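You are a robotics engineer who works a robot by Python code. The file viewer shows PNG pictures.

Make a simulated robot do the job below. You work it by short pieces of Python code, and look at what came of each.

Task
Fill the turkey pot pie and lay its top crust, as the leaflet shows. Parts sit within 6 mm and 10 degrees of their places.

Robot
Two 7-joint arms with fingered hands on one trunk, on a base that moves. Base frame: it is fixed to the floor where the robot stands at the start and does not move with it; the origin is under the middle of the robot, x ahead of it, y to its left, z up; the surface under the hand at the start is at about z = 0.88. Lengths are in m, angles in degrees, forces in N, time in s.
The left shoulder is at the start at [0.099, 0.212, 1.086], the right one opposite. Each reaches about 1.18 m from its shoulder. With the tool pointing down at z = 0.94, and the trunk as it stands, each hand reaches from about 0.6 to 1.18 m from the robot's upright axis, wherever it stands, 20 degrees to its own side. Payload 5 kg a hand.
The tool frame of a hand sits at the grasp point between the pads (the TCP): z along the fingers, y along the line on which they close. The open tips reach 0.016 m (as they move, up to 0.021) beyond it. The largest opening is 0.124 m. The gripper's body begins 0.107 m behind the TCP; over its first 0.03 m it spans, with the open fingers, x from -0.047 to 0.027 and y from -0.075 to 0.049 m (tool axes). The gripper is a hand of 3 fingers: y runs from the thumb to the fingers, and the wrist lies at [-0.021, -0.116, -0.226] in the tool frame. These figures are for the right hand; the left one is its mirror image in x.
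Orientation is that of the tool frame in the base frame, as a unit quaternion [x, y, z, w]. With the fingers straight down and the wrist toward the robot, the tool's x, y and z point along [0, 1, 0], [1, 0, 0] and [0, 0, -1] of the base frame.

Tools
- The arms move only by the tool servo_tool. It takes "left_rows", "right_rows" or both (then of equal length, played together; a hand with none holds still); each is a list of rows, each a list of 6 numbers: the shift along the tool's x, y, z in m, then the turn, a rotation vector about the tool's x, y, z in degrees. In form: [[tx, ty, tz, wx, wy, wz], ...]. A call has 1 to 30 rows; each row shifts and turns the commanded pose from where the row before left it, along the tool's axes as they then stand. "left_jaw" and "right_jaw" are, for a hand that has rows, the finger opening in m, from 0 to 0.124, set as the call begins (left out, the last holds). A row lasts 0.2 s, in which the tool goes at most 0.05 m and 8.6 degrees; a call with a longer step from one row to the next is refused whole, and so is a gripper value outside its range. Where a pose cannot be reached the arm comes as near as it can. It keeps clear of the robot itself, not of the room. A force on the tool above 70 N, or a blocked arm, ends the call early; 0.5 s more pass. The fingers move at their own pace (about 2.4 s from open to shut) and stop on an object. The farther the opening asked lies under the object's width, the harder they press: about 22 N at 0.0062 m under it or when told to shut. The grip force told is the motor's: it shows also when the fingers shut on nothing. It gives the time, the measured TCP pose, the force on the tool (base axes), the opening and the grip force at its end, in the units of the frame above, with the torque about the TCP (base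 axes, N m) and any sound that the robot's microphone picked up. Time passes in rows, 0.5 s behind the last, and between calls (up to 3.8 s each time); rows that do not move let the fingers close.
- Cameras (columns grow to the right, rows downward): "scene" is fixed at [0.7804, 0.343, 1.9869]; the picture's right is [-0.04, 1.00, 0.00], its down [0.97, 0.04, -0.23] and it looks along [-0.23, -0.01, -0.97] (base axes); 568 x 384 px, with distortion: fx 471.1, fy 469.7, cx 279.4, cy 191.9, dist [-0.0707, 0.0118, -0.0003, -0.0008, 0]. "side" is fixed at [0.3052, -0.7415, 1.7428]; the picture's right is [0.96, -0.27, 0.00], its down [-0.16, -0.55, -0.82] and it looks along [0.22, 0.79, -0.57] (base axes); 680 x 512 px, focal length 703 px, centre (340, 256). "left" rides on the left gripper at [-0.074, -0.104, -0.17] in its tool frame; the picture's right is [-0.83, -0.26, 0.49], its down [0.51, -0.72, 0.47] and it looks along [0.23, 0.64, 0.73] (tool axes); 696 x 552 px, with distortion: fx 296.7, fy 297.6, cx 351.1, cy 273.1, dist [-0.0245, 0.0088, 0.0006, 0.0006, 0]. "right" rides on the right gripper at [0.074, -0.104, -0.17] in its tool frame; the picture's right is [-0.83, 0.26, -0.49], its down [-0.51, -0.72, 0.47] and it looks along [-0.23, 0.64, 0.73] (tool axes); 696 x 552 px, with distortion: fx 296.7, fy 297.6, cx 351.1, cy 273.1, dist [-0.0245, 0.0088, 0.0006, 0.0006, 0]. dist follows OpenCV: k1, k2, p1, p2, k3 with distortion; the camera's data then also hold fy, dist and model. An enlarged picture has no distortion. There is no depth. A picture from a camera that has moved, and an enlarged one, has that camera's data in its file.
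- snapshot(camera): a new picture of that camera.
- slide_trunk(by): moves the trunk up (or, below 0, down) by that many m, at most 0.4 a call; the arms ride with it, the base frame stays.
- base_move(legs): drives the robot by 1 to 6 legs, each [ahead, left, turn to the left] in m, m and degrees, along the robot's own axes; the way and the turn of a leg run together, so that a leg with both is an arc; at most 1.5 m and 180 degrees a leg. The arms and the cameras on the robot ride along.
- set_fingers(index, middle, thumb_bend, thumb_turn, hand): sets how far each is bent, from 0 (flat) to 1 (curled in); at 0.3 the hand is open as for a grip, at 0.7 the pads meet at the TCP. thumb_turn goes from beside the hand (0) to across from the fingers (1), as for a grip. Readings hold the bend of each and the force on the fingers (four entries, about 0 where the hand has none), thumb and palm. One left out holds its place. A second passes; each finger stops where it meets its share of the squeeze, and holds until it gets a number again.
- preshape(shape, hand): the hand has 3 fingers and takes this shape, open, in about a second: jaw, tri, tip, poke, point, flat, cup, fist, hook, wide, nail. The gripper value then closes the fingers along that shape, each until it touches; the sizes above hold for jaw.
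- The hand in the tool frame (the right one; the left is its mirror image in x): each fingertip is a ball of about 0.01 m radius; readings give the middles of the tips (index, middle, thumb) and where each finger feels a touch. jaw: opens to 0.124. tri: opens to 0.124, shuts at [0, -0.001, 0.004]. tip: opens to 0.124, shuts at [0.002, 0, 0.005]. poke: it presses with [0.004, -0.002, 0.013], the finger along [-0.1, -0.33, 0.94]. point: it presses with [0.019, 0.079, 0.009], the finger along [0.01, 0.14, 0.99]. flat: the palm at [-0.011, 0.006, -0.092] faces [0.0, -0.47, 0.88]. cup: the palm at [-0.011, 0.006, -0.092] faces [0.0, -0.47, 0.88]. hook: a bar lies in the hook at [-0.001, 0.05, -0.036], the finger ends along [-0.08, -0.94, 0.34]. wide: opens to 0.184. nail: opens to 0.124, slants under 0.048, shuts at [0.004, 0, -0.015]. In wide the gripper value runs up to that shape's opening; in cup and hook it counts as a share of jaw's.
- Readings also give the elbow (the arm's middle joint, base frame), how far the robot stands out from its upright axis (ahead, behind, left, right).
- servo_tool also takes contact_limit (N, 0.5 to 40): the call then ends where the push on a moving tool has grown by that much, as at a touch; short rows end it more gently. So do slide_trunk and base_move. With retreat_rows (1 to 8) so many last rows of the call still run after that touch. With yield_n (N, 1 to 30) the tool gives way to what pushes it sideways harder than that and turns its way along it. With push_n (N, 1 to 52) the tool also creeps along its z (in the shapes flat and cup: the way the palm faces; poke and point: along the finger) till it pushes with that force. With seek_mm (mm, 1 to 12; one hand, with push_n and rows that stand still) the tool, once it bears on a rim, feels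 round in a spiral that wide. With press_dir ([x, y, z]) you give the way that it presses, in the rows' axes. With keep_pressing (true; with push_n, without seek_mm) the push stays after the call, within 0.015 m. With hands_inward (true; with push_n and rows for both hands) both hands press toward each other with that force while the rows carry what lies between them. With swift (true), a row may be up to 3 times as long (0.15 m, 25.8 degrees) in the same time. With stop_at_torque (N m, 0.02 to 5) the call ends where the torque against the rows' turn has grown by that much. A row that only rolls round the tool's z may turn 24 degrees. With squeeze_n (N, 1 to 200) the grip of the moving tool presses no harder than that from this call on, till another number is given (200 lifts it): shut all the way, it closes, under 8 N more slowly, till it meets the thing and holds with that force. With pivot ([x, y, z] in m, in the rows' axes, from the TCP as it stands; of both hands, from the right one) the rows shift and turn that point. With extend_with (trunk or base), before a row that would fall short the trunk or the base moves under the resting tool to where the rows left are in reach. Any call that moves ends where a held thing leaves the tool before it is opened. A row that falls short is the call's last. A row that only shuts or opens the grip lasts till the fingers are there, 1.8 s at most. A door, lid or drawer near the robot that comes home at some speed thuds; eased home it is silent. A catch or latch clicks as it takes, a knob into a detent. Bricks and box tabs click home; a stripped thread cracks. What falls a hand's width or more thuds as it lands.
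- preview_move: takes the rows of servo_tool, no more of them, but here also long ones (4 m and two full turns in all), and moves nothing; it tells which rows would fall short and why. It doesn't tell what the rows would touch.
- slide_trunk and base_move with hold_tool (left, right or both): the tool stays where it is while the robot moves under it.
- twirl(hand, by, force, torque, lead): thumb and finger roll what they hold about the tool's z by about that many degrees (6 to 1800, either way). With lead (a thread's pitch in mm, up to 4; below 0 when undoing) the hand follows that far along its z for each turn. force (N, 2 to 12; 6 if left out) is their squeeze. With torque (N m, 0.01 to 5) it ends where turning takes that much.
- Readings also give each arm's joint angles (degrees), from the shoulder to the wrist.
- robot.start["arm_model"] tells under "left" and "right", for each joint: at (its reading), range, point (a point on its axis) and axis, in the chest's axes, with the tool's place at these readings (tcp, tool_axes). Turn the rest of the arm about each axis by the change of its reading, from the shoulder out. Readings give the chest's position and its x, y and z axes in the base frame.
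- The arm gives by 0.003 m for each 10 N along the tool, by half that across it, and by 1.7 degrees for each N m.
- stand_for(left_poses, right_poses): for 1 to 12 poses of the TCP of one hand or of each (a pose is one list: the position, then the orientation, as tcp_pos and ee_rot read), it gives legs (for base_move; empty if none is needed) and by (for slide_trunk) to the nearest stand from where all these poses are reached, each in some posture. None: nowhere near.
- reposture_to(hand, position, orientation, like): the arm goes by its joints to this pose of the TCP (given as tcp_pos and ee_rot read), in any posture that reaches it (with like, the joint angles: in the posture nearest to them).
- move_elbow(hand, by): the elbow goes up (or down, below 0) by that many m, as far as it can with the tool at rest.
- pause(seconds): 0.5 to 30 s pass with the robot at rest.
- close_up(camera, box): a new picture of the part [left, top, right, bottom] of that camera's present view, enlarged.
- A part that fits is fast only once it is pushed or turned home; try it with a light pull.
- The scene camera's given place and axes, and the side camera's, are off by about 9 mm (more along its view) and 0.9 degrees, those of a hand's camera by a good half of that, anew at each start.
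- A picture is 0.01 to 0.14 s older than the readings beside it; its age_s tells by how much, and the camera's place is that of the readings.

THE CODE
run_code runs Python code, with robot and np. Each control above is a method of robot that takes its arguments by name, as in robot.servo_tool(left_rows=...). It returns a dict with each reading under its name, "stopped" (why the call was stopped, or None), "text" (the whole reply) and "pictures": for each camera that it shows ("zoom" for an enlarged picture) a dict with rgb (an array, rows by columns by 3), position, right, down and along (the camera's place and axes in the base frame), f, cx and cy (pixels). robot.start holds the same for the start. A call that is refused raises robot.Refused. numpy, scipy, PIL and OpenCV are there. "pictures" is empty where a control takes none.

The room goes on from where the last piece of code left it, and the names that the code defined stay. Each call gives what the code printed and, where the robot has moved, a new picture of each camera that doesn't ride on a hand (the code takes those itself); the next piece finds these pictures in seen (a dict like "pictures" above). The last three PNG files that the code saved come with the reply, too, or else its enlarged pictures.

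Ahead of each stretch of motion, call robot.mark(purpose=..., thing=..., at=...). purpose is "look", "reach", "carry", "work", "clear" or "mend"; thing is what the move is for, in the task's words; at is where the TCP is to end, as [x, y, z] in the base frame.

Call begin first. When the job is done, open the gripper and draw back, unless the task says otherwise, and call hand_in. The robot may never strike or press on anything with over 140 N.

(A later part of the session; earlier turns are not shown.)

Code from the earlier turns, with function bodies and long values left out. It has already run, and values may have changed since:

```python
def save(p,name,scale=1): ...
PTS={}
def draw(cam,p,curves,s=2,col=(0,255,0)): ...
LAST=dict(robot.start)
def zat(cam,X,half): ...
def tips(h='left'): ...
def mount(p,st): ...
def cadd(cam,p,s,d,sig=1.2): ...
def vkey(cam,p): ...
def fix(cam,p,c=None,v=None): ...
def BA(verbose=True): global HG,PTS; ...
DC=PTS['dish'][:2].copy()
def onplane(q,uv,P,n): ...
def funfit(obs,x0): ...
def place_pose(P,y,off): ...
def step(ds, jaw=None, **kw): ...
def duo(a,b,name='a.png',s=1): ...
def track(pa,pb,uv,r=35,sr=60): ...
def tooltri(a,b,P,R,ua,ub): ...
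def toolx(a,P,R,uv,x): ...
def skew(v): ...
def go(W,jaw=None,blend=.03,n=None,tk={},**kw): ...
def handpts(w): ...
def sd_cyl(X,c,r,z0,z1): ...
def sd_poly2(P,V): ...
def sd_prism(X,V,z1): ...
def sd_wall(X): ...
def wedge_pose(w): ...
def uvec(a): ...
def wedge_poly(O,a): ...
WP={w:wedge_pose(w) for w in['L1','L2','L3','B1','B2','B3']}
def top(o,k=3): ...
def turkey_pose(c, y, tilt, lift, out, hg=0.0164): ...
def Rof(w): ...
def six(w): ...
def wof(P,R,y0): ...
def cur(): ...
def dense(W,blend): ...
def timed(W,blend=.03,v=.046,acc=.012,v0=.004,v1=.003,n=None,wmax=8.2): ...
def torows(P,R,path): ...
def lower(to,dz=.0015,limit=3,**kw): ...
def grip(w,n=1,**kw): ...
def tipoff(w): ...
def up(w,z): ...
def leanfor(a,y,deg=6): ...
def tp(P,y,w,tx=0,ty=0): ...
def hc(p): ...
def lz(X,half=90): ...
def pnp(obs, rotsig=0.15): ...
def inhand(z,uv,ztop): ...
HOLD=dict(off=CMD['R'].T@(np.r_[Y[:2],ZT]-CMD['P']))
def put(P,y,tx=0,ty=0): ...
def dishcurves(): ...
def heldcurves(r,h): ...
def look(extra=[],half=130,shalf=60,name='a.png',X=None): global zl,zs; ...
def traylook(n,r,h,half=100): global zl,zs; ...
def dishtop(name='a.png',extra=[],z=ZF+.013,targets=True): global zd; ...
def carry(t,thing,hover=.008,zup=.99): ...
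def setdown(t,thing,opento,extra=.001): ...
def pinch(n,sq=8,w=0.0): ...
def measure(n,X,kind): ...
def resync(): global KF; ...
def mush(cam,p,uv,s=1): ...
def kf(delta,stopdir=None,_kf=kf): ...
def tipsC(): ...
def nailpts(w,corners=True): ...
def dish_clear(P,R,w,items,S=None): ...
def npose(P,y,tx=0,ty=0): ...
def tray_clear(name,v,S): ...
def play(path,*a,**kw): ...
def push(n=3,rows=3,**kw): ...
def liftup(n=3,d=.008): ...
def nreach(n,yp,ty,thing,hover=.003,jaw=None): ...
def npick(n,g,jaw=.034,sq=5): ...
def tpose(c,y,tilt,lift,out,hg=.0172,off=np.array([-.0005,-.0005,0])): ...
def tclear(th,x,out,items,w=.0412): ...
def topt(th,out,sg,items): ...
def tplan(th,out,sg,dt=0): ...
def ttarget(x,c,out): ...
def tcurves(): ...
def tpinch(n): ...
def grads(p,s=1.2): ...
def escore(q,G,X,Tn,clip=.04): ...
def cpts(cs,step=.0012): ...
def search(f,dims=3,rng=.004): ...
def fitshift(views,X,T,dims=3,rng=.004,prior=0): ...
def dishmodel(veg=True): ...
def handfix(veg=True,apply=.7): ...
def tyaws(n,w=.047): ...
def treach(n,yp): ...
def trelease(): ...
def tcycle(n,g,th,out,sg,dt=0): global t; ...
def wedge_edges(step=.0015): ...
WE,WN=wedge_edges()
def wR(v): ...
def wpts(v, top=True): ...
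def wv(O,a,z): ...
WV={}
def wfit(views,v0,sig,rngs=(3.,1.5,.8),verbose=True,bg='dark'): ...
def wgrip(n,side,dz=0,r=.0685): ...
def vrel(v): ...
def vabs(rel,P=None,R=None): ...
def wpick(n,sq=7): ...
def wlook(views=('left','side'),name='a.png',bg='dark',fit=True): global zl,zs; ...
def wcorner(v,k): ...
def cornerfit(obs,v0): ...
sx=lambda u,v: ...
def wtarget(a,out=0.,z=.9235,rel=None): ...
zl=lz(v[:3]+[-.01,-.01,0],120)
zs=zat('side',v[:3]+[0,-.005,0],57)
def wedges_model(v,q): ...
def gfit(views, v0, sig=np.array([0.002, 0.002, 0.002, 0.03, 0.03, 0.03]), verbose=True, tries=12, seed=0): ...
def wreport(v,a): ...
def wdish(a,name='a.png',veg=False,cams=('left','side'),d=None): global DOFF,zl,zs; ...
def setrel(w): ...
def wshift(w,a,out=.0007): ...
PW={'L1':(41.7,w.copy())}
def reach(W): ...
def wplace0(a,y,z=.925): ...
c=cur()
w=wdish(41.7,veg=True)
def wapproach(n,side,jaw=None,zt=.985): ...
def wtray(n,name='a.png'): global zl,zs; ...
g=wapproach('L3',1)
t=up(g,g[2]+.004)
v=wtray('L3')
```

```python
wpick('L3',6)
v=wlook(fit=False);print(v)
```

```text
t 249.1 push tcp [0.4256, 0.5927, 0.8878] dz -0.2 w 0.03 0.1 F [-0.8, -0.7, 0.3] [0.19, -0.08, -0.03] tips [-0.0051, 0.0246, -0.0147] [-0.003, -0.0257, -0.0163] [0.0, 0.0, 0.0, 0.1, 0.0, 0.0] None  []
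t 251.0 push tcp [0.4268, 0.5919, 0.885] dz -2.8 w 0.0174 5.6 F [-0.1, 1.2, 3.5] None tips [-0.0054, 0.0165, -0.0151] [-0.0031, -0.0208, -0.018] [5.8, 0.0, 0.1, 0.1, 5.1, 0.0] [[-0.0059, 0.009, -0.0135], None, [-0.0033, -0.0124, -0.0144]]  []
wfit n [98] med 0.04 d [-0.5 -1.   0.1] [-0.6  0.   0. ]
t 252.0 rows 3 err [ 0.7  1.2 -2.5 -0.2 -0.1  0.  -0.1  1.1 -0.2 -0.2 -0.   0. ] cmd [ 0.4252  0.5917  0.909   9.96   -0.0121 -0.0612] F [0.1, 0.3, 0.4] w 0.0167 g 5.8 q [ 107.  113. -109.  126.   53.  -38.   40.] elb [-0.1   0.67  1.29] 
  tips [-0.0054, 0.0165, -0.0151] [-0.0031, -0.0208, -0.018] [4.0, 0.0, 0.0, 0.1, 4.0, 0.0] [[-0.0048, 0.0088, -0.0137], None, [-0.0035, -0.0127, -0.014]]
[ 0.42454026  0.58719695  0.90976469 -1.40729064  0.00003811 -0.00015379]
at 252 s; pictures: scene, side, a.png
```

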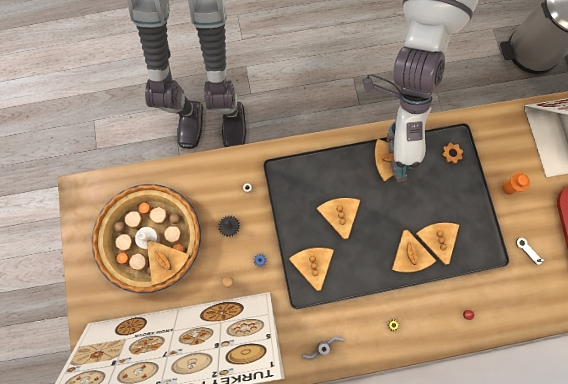

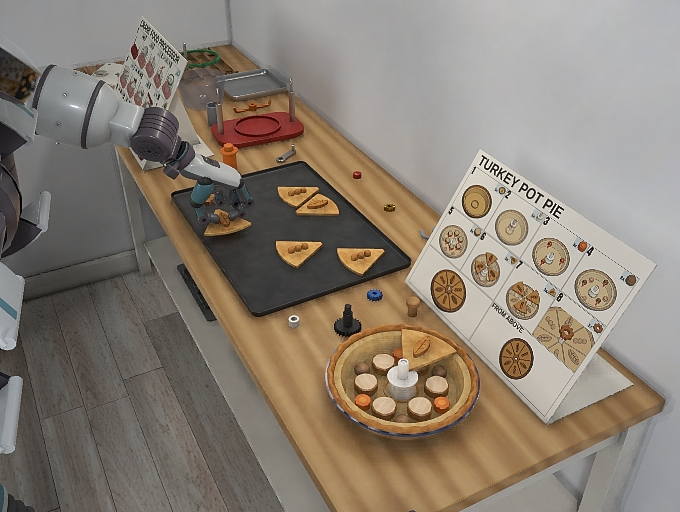

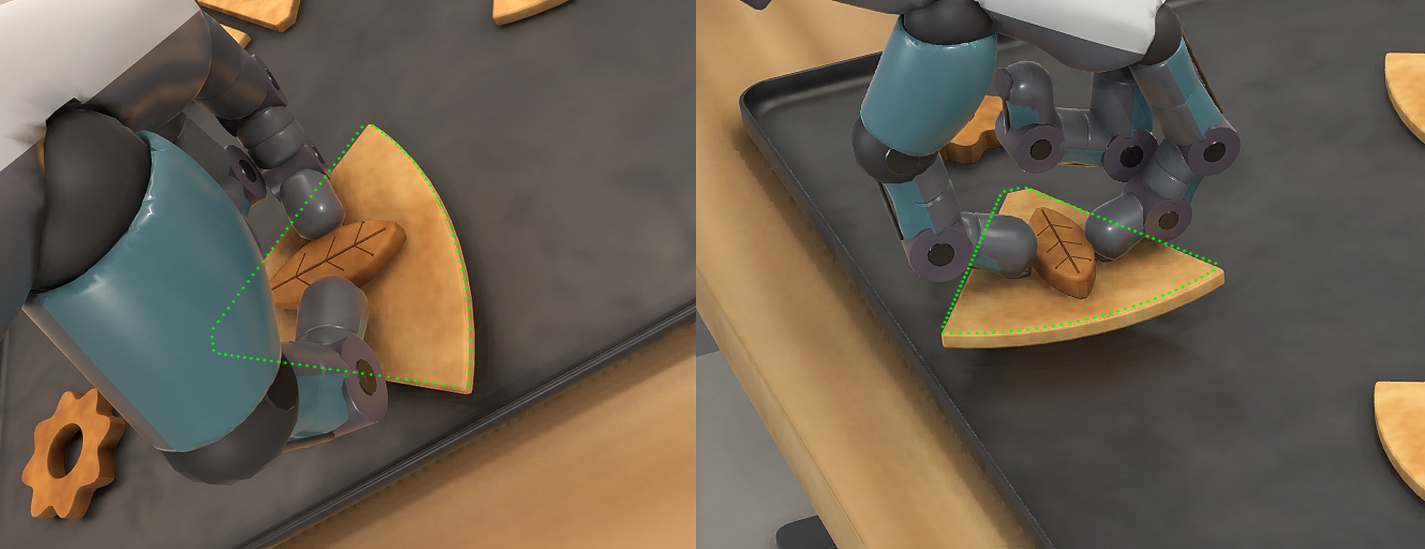

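```python
v=wlook();HOLD['rel']=vrel(v);print(v,wtarget(-78.3))
RZ={'left':lz(np.r_[PTS['ring'][:2],.89],60),'scene':zat('scene',np.r_[PTS['ring'][:2],.89],25)}
duo(RZ['left'],RZ['scene'],'b.png')
```

```text
wfit n [86, 125] med 0.11 d [ 0.8  0.5 -1.8] [-1.52  0.77  0.76]
 tilt [0.77 0.75]
[ 0.42532167  0.58771108  0.90797232 -1.43385527  0.01350654  0.0130673 ] [ 0.64736867 -0.03923913  0.92444009 13.81432945  0.78889109 -0.78088058]
at 252 s; pictures: a.png, b.png
```

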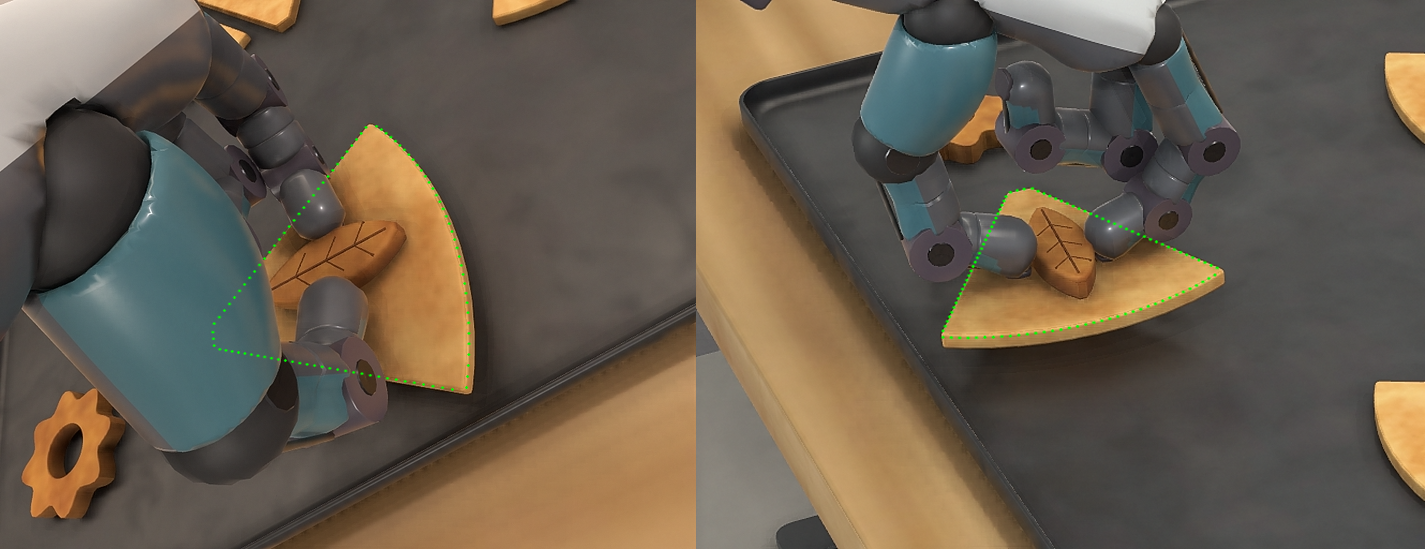

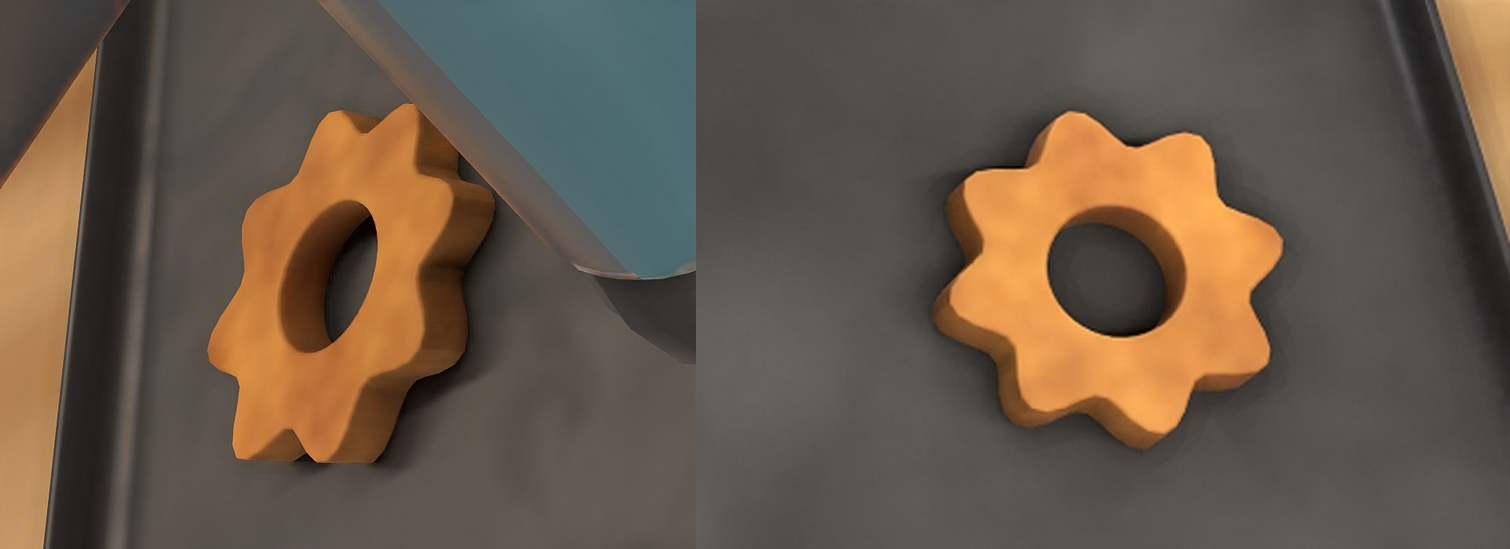

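```python
def wcarry(a,n,zt=.985,hz=.015,mid=[]):
    h=wtarget(a,out=.004,z=.9235+hz);c=cur()
    robot.mark(purpose='carry',thing=('leaf' if n[0]=='L' else 'berry')+' crust wedge',at=[*map(float,wtarget(a)[:3])])
    m2=h.copy();m2[:2]+=.010*uvec(a);m2[2]=zt+max(0,h[2]-.9235-hz)
    m1=up(c,zt);m1[:2]+=(m2-c)[:2]*.02
    return go([m1]+mid+[m2,h],blend=.04)
r=wcarry(-78.3,'L3')
w=wdish(-78.3,veg=True)
```

```text
t 256.7 rows 21 err [-0.1  1.1 -1.4 -0.1 -0.1 -0.2 -0.6  0.8 -0.5 -0.1 -0.1 -0.3] cmd [ 0.648  -0.043   0.9391 13.7981  0.7852 -0.7764] F [0.2, 0.2, -0.5] w 0.0164 g 6.1 q [106.  26. -98. 116.  45. -92. 106.] elb [0.5  0.39 1.23] 
hand offset [-1.   -1.   -0.75] 463
gfit score 229 d [ 0.5 -0.  -0.7] [1.04 1.64 0.38]
t+ rad 4.7 tan -1.9 z 13.7 | t- rad 4.9 tan -1.9 z 13.5 | c+ rad 3.9 tan -0.5 z 14.5 | c- rad 5.7 tan -0.4 z 11.5 | dir 1.0 tilt [1.6 0.4]
at 257 s; pictures: scene, side, a.png
```

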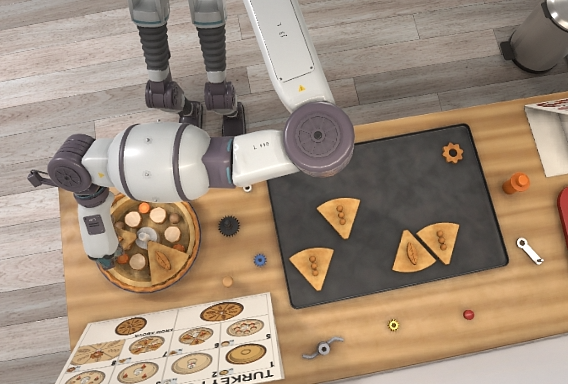

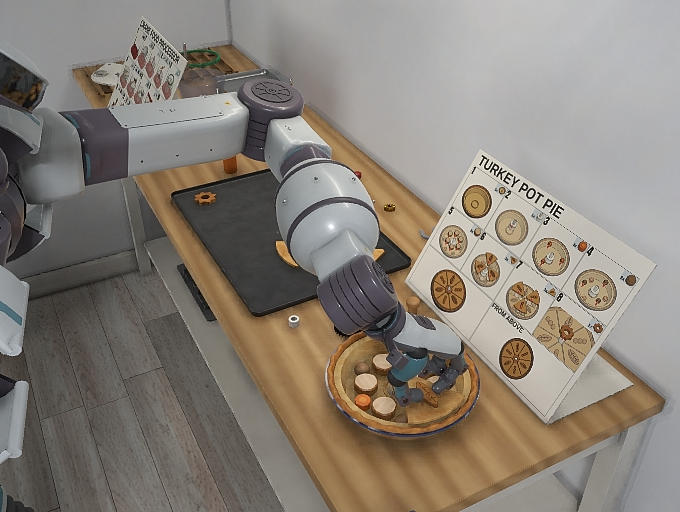

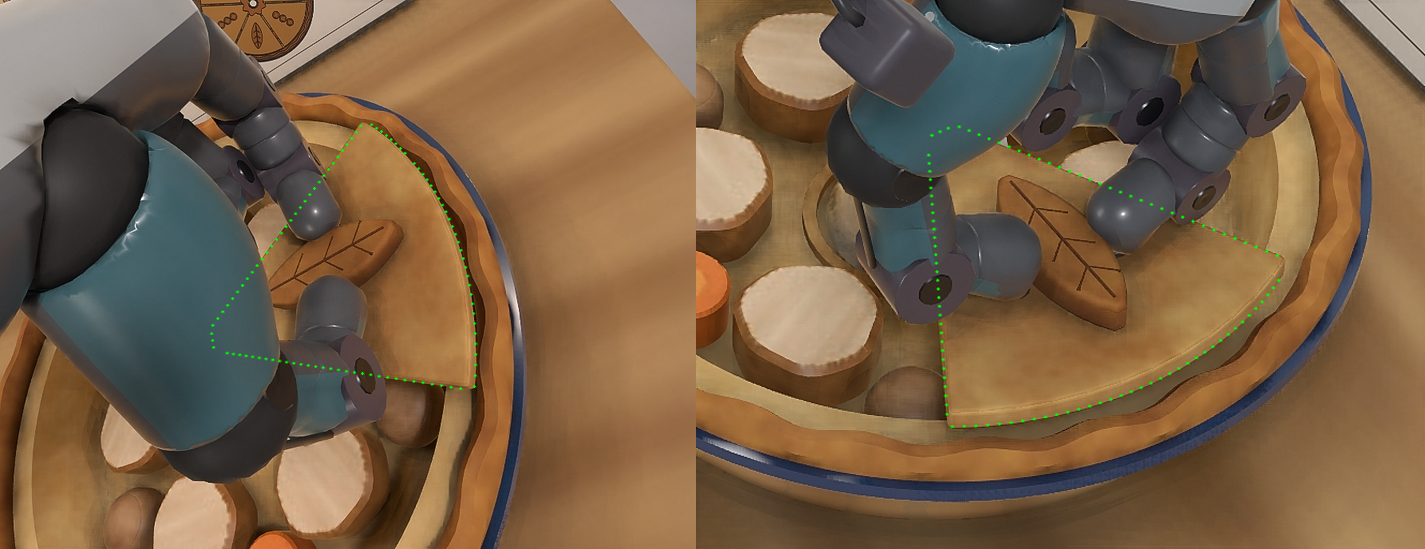

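```python
setrel(w)
t=wtarget(-78.3,out=.001,z=.9235+.005);t[:3]+=DOFF*.5;print(t,cur())
r=lower(t,dz=.0014,limit=2.5)
w=wdish(-78.3,veg=True,cams=('left','side','scene'))
```

```text
[ 0.64763903 -0.03965679  0.93047295 12.78029026  2.43989533 -1.1253135 ] [ 0.64803718 -0.04304846  0.93907564 13.7981148   0.78520805 -0.77642851]
t 258.5 rows 7 err [ 0.4  0.8 -2.4  0.1 -0.  -0.   0.8  0.7 -0.9  0.1 -0.1 -0.1] cmd [ 0.6478 -0.0396  0.93   12.7841  2.4367 -1.1086] F [-0.7, -0.3, 0.2] w 0.0164 g 5.8 q [106.  27. -98. 115.  45. -90. 105.] elb [0.5  0.4  1.22] 
hand offset [-0.5 -1.5  1. ] 471
gfit score 300 d [-0.3  1.   0.1] [ 0.25 -0.77 -1.12]
t+ rad 0.8 tan -0.4 z 4.8 | t- rad 0.8 tan -0.4 z 4.9 | c+ rad 0.6 tan -0.0 z 5.8 | c- rad 1.0 tan -0.0 z 7.2 | dir 0.3 tilt [-0.8 -1.1]
at 258 s; pictures: scene, side, a.png
```

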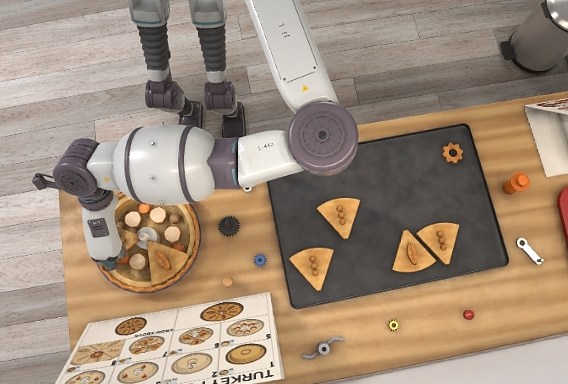

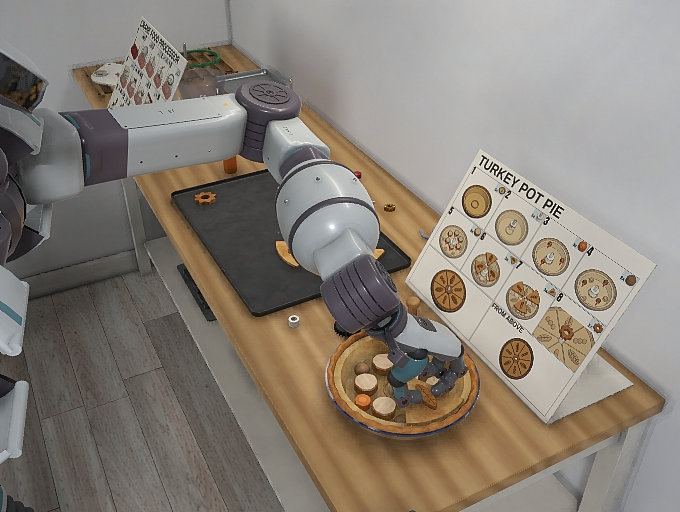

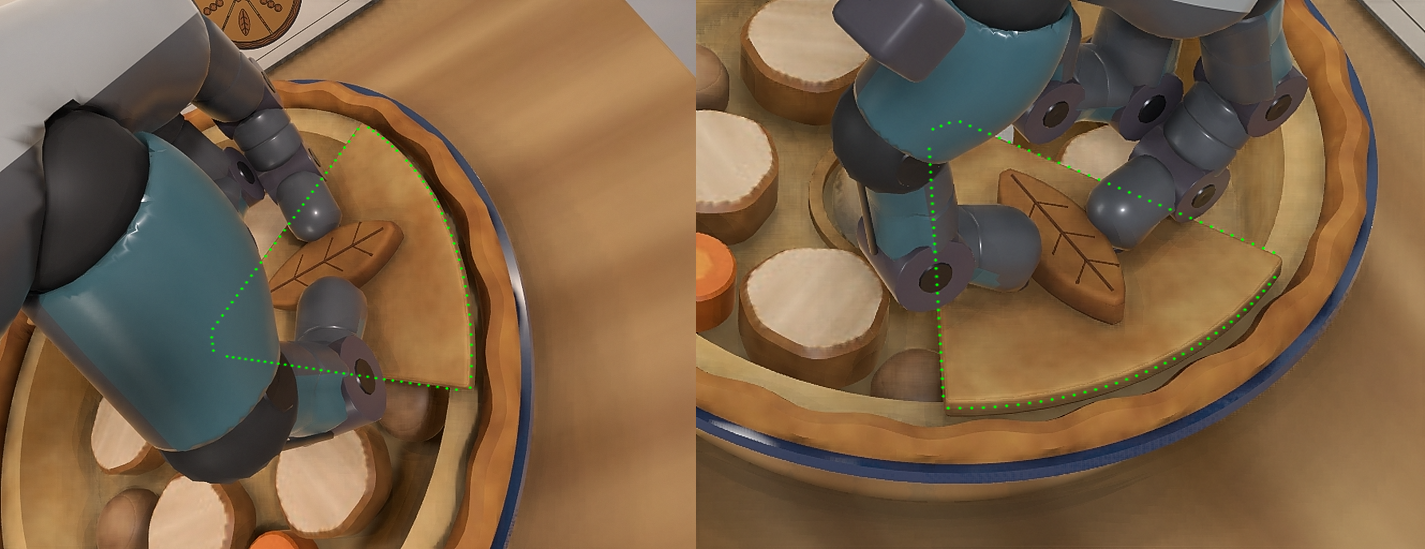

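```python
setrel(w);t=cur();t[:2]+=wshift(w,-78.3);t[2]-=w[2]-.9235+.0022;print(t)
r=lower(t,dz=.0012,limit=2.2)
w=wdish(-78.3,veg=True,cams=('left','side','scene'))
```

```text
[ 0.64790936 -0.03932872  0.92180436 12.78414666  2.43672998 -1.10860418]
t 260.4 rows 7 err [ 1.   2.7  0.7  0.  -0.1  0.1  1.6  1.8  2.7  0.2 -0.2 -0.1] cmd [ 0.6482 -0.039   0.9235 12.7983  2.4255 -1.1095] F [0.5, -0.2, 1.1] w 0.0168 g 6.1 q [105.  27. -98. 115.  45. -90. 105.] elb [0.5  0.4  1.22] STOP stopped in row 7 (left hand): the force on the tool changed 
hand offset [-1.5  -0.25  1.5 ] 446
gfit score 309 d [ 0.2 -0.3  1.6] [ 0.32 -0.83 -1.17]
t+ rad -0.9 tan -0.7 z -0.8 | t- rad -0.8 tan -0.7 z -0.5 | c+ rad -1.4 tan 0.2 z 1.2 | c- rad -0.4 tan 0.2 z 4.1 | dir 0.6 tilt [-1.6 -2.3]
at 260 s; pictures: scene, side, a.png
```

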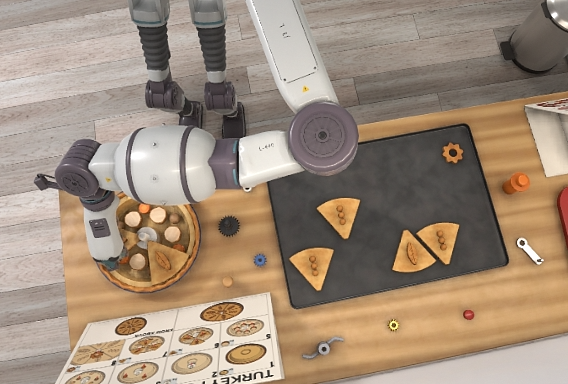

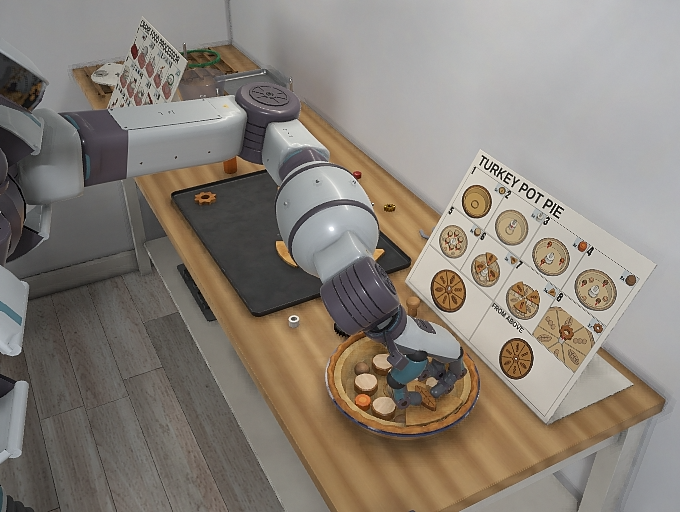

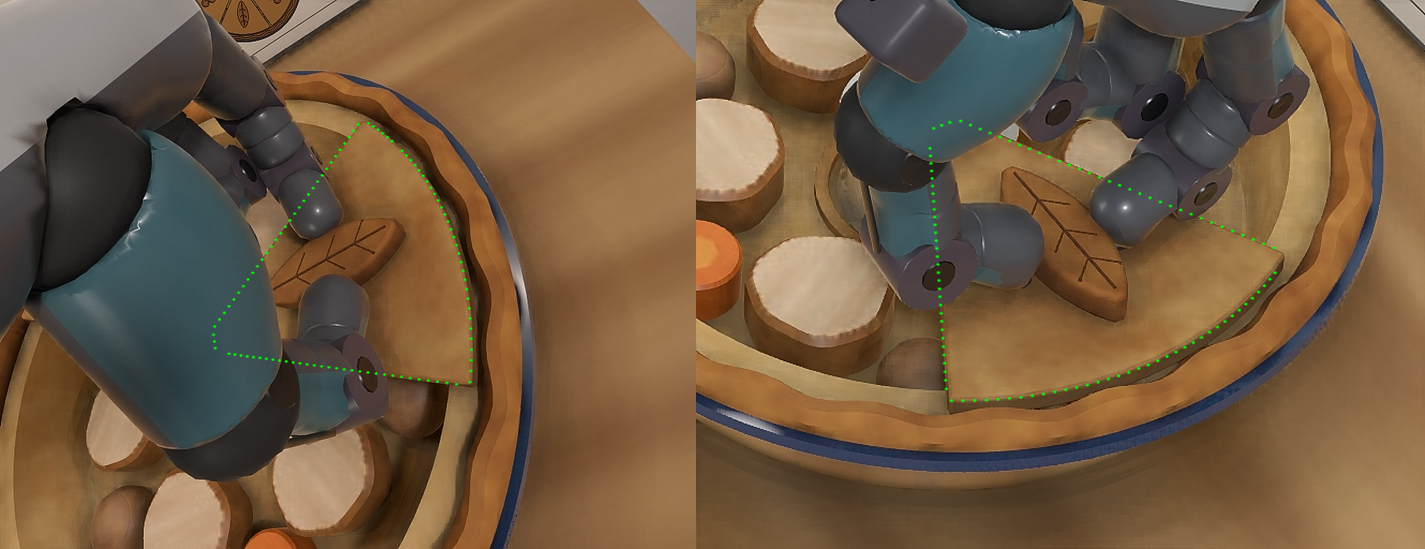

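```python
def wedges_model(v,q):
    Nw=WN@wR(v).T;D=q['position']-wpts(v);front=np.einsum('ij,ij->i',Nw,D)/np.linalg.norm(D,axis=1)>.12
    Tn=np.cross(wR(v)[:,2],Nw);return np.vstack([wpts(v),wpts(v,False)[front]]),np.vstack([Tn,Tn[front]])
w=wdish(-78.3,veg=True,cams=('left','side','scene'))
z=zat('scene',np.r_[DC+.04*uvec(-78.3),.925],40);save(draw('scene',z,[wpts(wv(DC,-78.3,.9235))[::2]],1),'b.png',1.3)
```

```text
hand offset [-1.5  -0.25  1.5 ] 447
gfit score 415 d [ 0.3 -0.8  0.5] [0.33 0.82 1.91]
t+ rad -0.1 tan -0.9 z 1.3 | t- rad 0.0 tan -0.9 z 1.3 | c+ rad -0.6 tan 0.0 z 0.2 | c- rad 0.5 tan 0.0 z 0.1 | dir 0.6 tilt [0.1 0.8]
at 260 s; pictures: a.png, b.png
```

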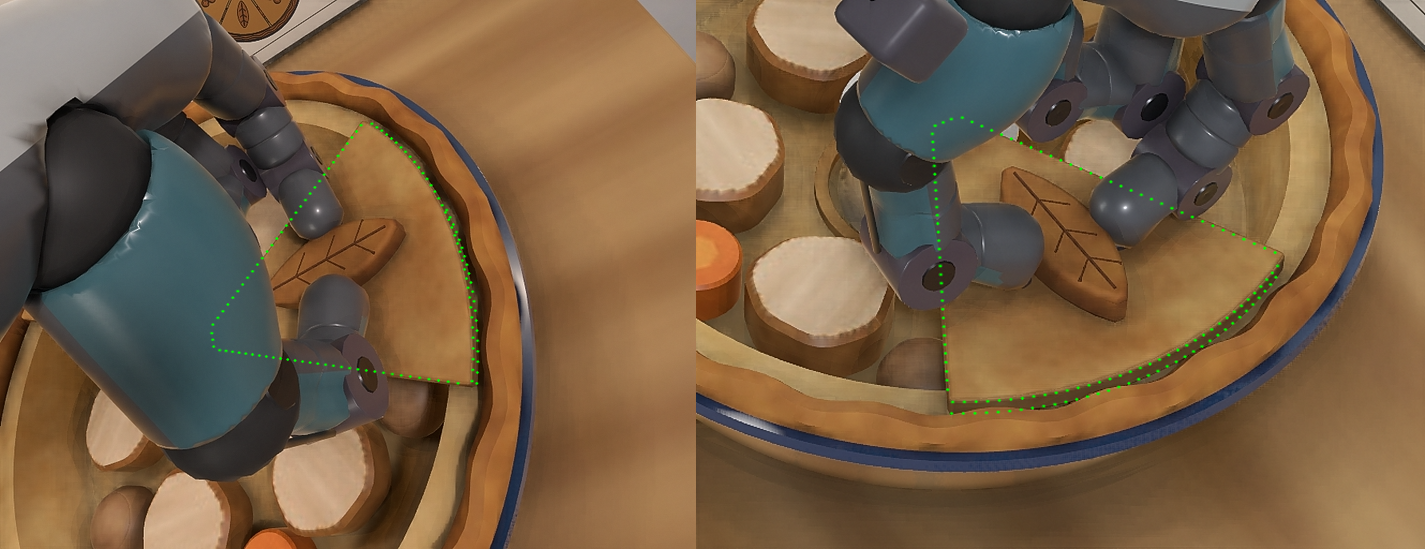

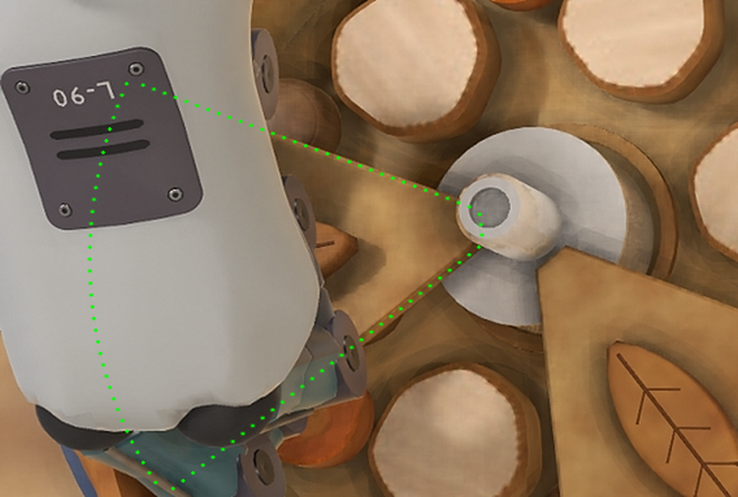

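```python
def wrelease(n,a,jaw=.029):
    WP.pop(n,None);PW[n]=(a,w.copy());c=cur()
    robot.mark(purpose='clear',thing=('leaf' if n[0]=='L' else 'berry')+' crust wedge',at=[float(c[0]),float(c[1]),.985])
    return grip(jaw,n=1)
def outline(v):
    P=wpts(v);ang=np.arctan2(*(P[:,:2]-v[:2]).T[::-1]);return P[np.argsort(ang)]
def topcheck(name='b.png',fit=[]):
    im=dishtop(name,extra=[outline(wv(DC,a,.9235)) for a,_ in PW.values()],z=.9283,targets=False)
    for n in fit:
        a=PW[n][0];v=gfit([('scene',zd,np.zeros(3)),('side',zat('side',np.r_[DC,.92],90),np.zeros(3))],wv(DC,a,.9235),sig=np.array([.002,.002,.0003,.02,.003,.003]),verbose=False,tries=5);print(n,end=' ');wreport(v,a);PW[n]=(a,v)
wrelease('L3',-78.3)
assert LAST['left_grip_width']>.026
g=wapproach('L2',-1,zt=.995)
v=wtray('L2');topcheck(fit=['L1','L3'])
```

```text
t 261.9 grip 0.0335 0.0 F [-0.8, -1.1, 1.2] tips [-0.0038, 0.0274, -0.0146] [-0.0025, -0.026, -0.0167] [1.8, 0.0, 0.0, 0.0, 0.1, 0.0] [[-0.0094, 0.0224, -0.0052], None, None] 
t 266.8 rows 22 err [ 2.3 -1.9  4.9 -0.1 -0.  -0.1  0.7 -0.2  3.7 -0.2 -0.  -0.3] cmd [  0.6549   0.6321   0.9105 -77.3839   0.031    0.0139] F [0.1, 0.0, 0.0] w 0.0301 g 0.0 q [100.  72. -93.  65. 131. -76. -95.] elb [0.24 0.65 1.25] 
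wfit n [103] med 0.02 d [-2.2  1.2 -1. ] [0.29 0.   0.  ]
L1 t+ rad 1.2 tan -0.1 z 0.1 | t- rad 1.1 tan -0.1 z 0.1 | c+ rad 1.4 tan -0.4 z 0.1 | c- rad 1.0 tan -0.4 z 0.1 | dir -0.2 tilt [0. 0.]
L3 t+ rad -0.0 tan -0.2 z 0.2 | t- rad 0.0 tan -0.2 z 0.2 | c+ rad -0.4 tan 0.5 z 0.2 | c- rad 0.4 tan 0.5 z 0.2 | dir 0.4 tilt [-0.  0.]
at 267 s; pictures: scene, side, a.png, b.png
```

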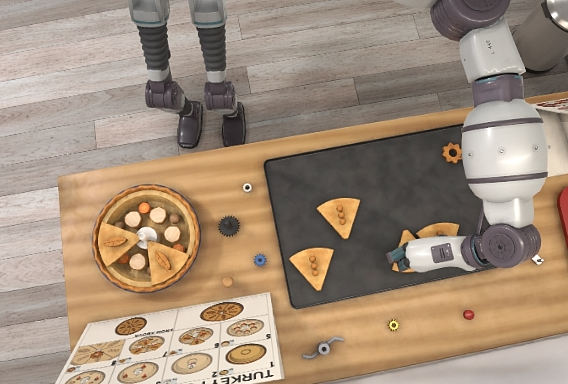

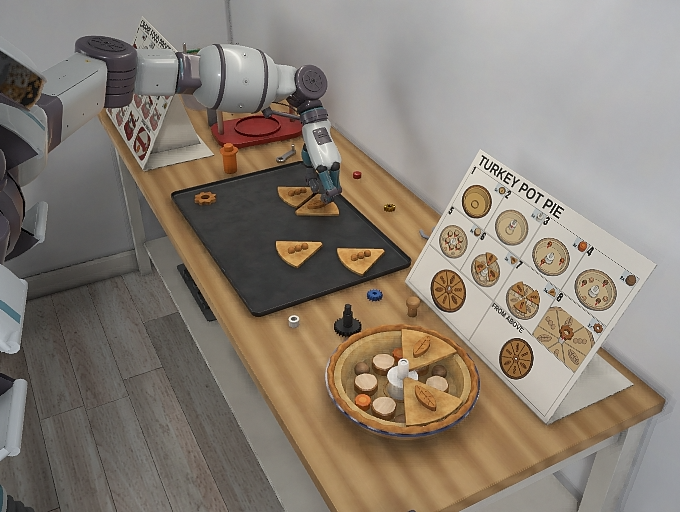

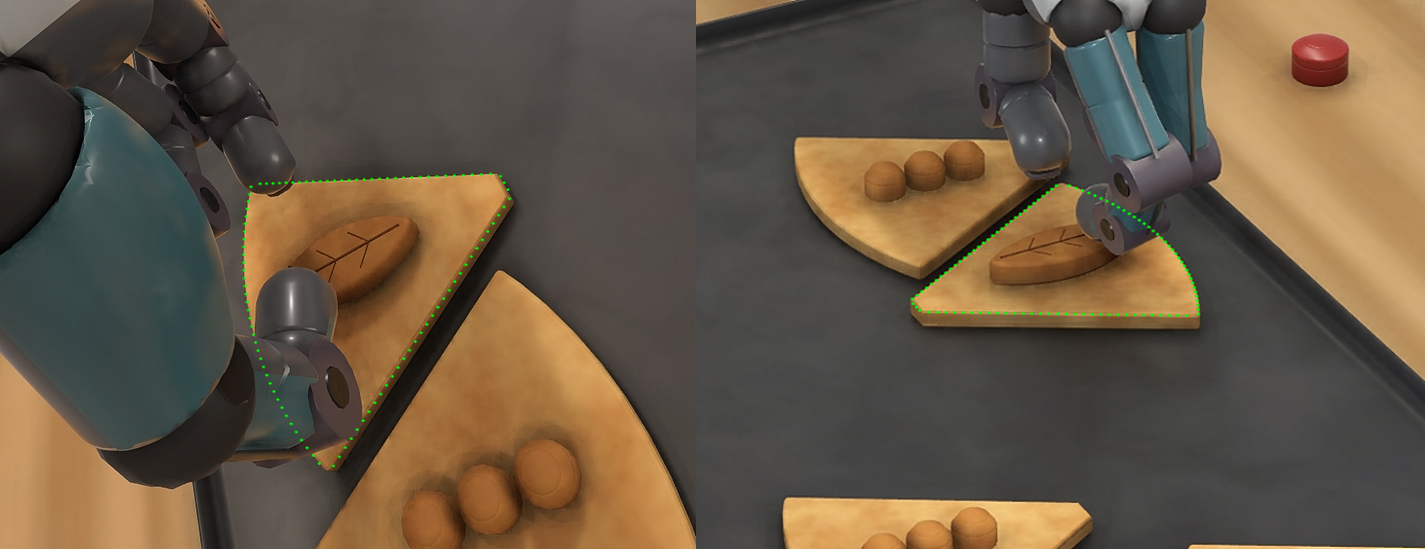

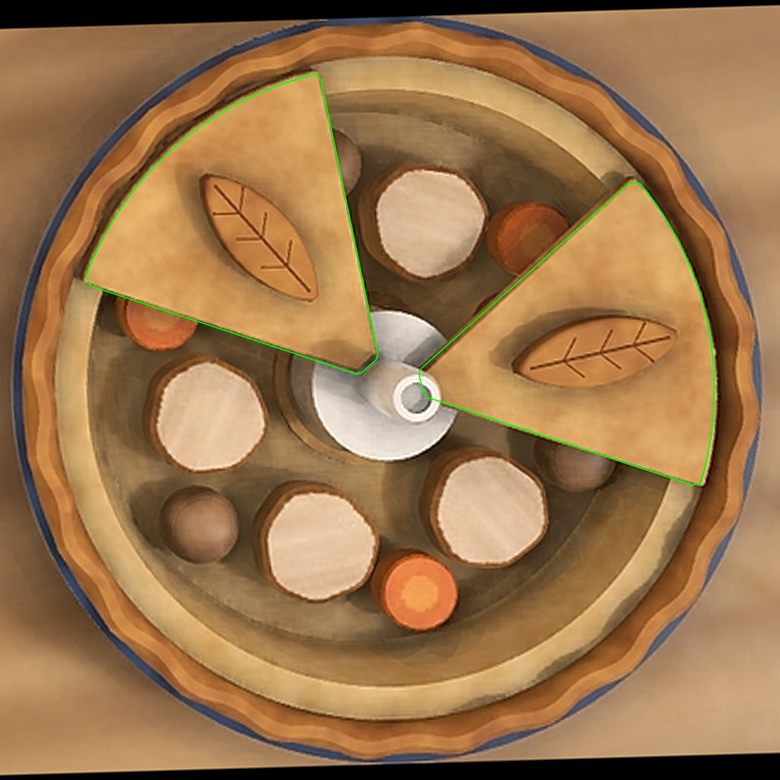

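```python
t=up(g,g[2]+.004);t[:2]+=(v-WV['L2'])[:2]*.2
r=lower(t,dz=.004,limit=4)
v=wtray('L2')
```

```text
t 268.4 rows 6 err [ 0.7  0.2 -0.8  0.   0.  -0.1 -0.8  0.5  0.  -0.1 -0.  -0.1] cmd [  0.6541   0.6325   0.8904 -77.3612  -0.0053  -0.0005] F [0.1, -0.2, -0.2] w 0.0301 g 0.1 q [102.  72. -96.  65. 133. -74. -97.] elb [0.23 0.66 1.24] 
wfit n [56] med 0.02 d [ 0.6 -0.3 -0.1] [0.33 0.   0.  ]
at 268 s; pictures: scene, side, a.png
```

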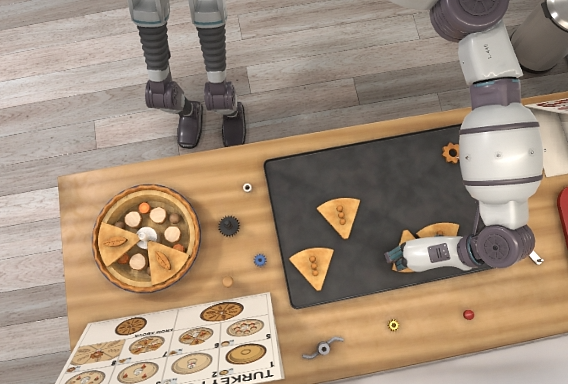

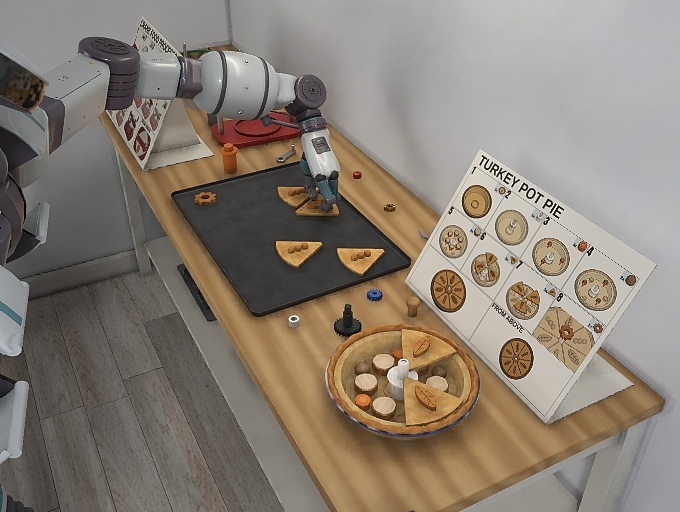

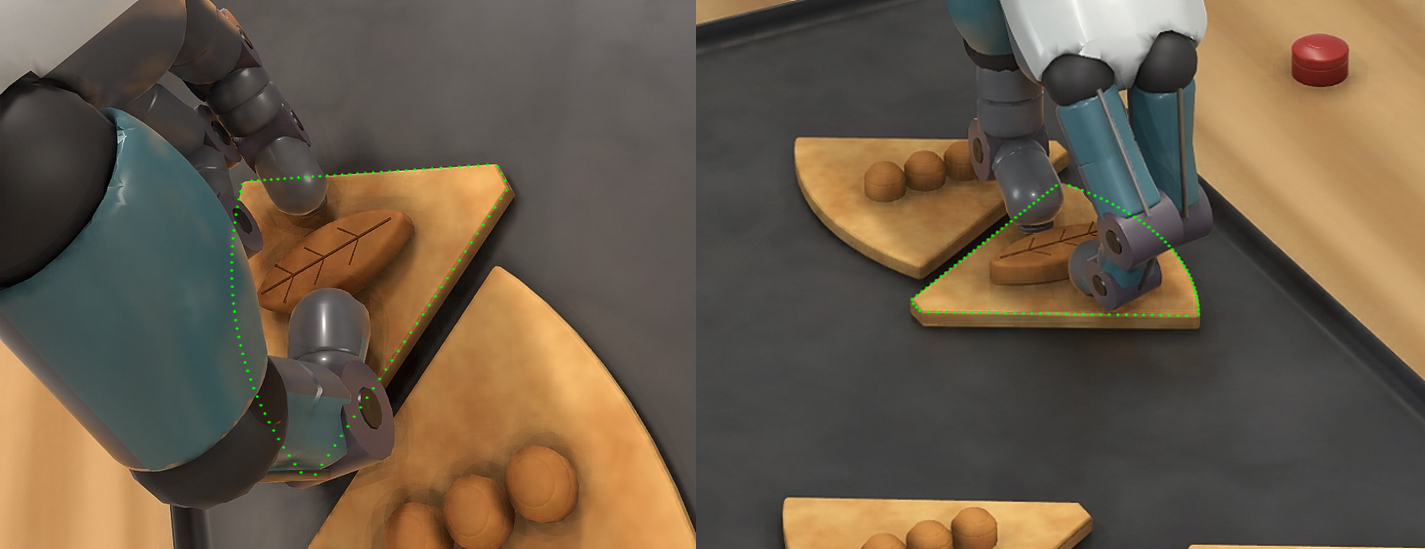

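```python
p=wplace0(161.7,71.7);c=cur()
t=reach([up(c,.985),up(p,.985),p]);print(t)
assert 'every row' in t[0]
wpick('L2',6)
v=wlook(fit=False);print(v)
```

```text
['every row is in reach']
t 269.2 push tcp [0.655, 0.6321, 0.8878] dz -1.9 w 0.0302 0.1 F [-0.4, -0.4, 0.9] [-0.26, 0.36, 0.08] tips [-0.0047, 0.0245, -0.0142] [-0.0025, -0.026, -0.0167] [0.9, 0.1, 0.0, 0.1, 0.0, 0.0] [[-0.0094, 0.0195, -0.0045], None, None]  []
t 271.1 push tcp [0.6546, 0.6307, 0.8861] dz -1.7 w 0.0172 6.8 F [0.0, 0.3, 2.5] None tips [-0.0045, 0.0162, -0.0148] [-0.0025, -0.0213, -0.017] [6.2, 0.0, 0.1, 0.0, 5.4, 0.0] [[-0.0062, 0.0097, -0.0131], None, [-0.0029, -0.0138, -0.0146]]  []
wfit n [55] med 0.07 d [0.3 0.  0.1] [-0.03  0.    0.  ]
t 272.1 rows 3 err [ 0.1 -0.8 -3.5  0.  -0.1 -0.1 -0.8 -0.6 -3.4 -0.1 -0.2 -0.3] cmd [  0.654    0.6323   0.909  -77.3891  -0.0233   0.0084] F [-0.1, 0.5, -0.7] w 0.0164 g 5.7 q [102.  73. -95.  66. 132. -75. -96.] elb [0.23 0.66 1.25] 
  tips [-0.0045, 0.0162, -0.0148] [-0.0025, -0.0213, -0.017] [4.6, 0.0, 0.0, 0.1, 4.3, 0.0] [[-0.0046, 0.0086, -0.0138], None, [-0.0029, -0.0132, -0.0141]]
[ 0.65050284  0.63247563  0.90872697  0.2200734  -0.00003814 -0.00013904]
at 272 s; pictures: scene, side, a.png
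```

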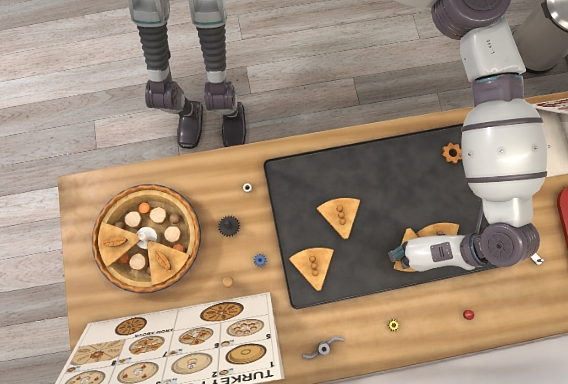

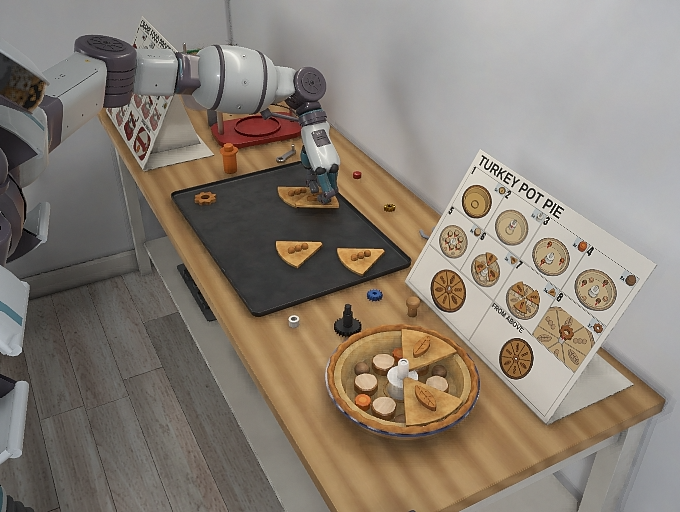

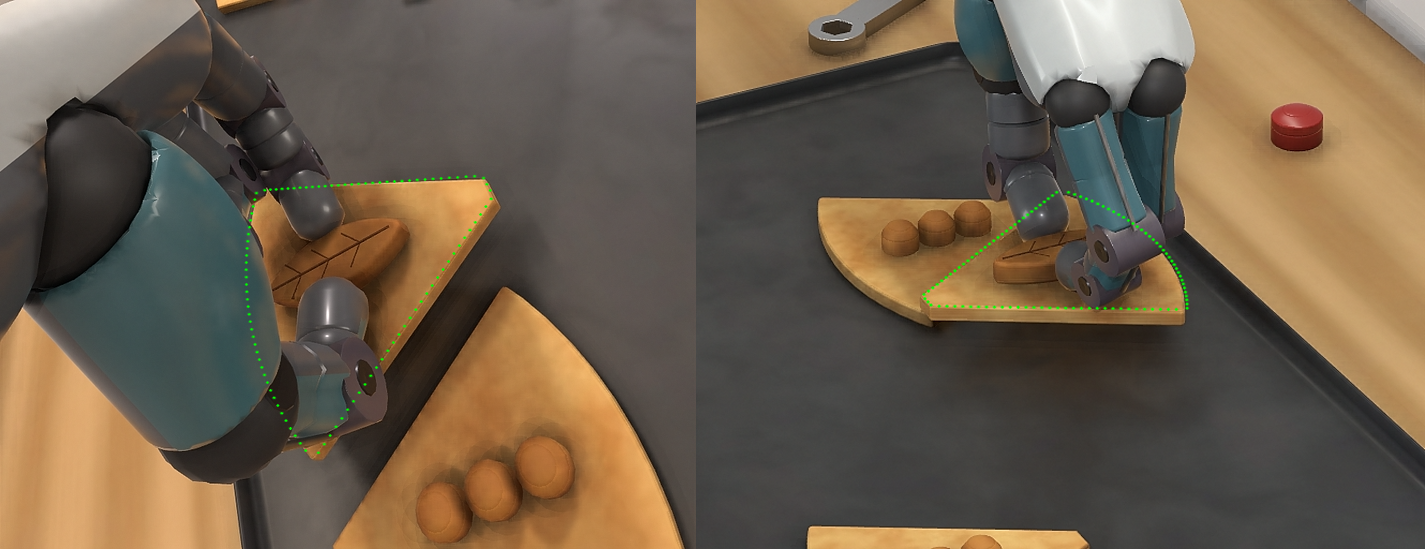

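```python
v=wlook(views=('left',));HOLD['rel']=vrel(v);print(v,wtarget(161.7))
def wcarry(a,n,zt=.985,hz=.015,f1=.06,dry=False):
    h=wtarget(a,out=.004,z=.9235+hz);c=cur()
    if not dry: robot.mark(purpose='carry',thing=('leaf' if n[0]=='L' else 'berry')+' crust wedge',at=[*map(float,wtarget(a)[:3])])
    m2=h.copy();m2[:2]+=.010*uvec(a);m2[2]=zt+max(0,h[2]-.9235-hz)
    m1=up(c,zt);m1[:2]+=(m2-c)[:2]*.02;m1[3]+=(m2[3]-c[3])*f1
    return go([m1,m2,h],blend=.04,dry=dry)
wcarry(161.7,'L2',dry=True)
```

```text
wfit n [77] med 0.05 d [-1.   0.5  0.2] [-1.3  -0.99 -0.3 ]
 tilt [-0.99 -0.31]
[ 0.64950876  0.63301498  0.90897487  0.19744803 -0.01735634 -0.00537656] [ 0.56586089  0.04761044  0.92345499 72.99792091  0.97787733 -0.27703206]
24 ['every row is in reach']
at 272 s; pictures: scene, side, a.png
```

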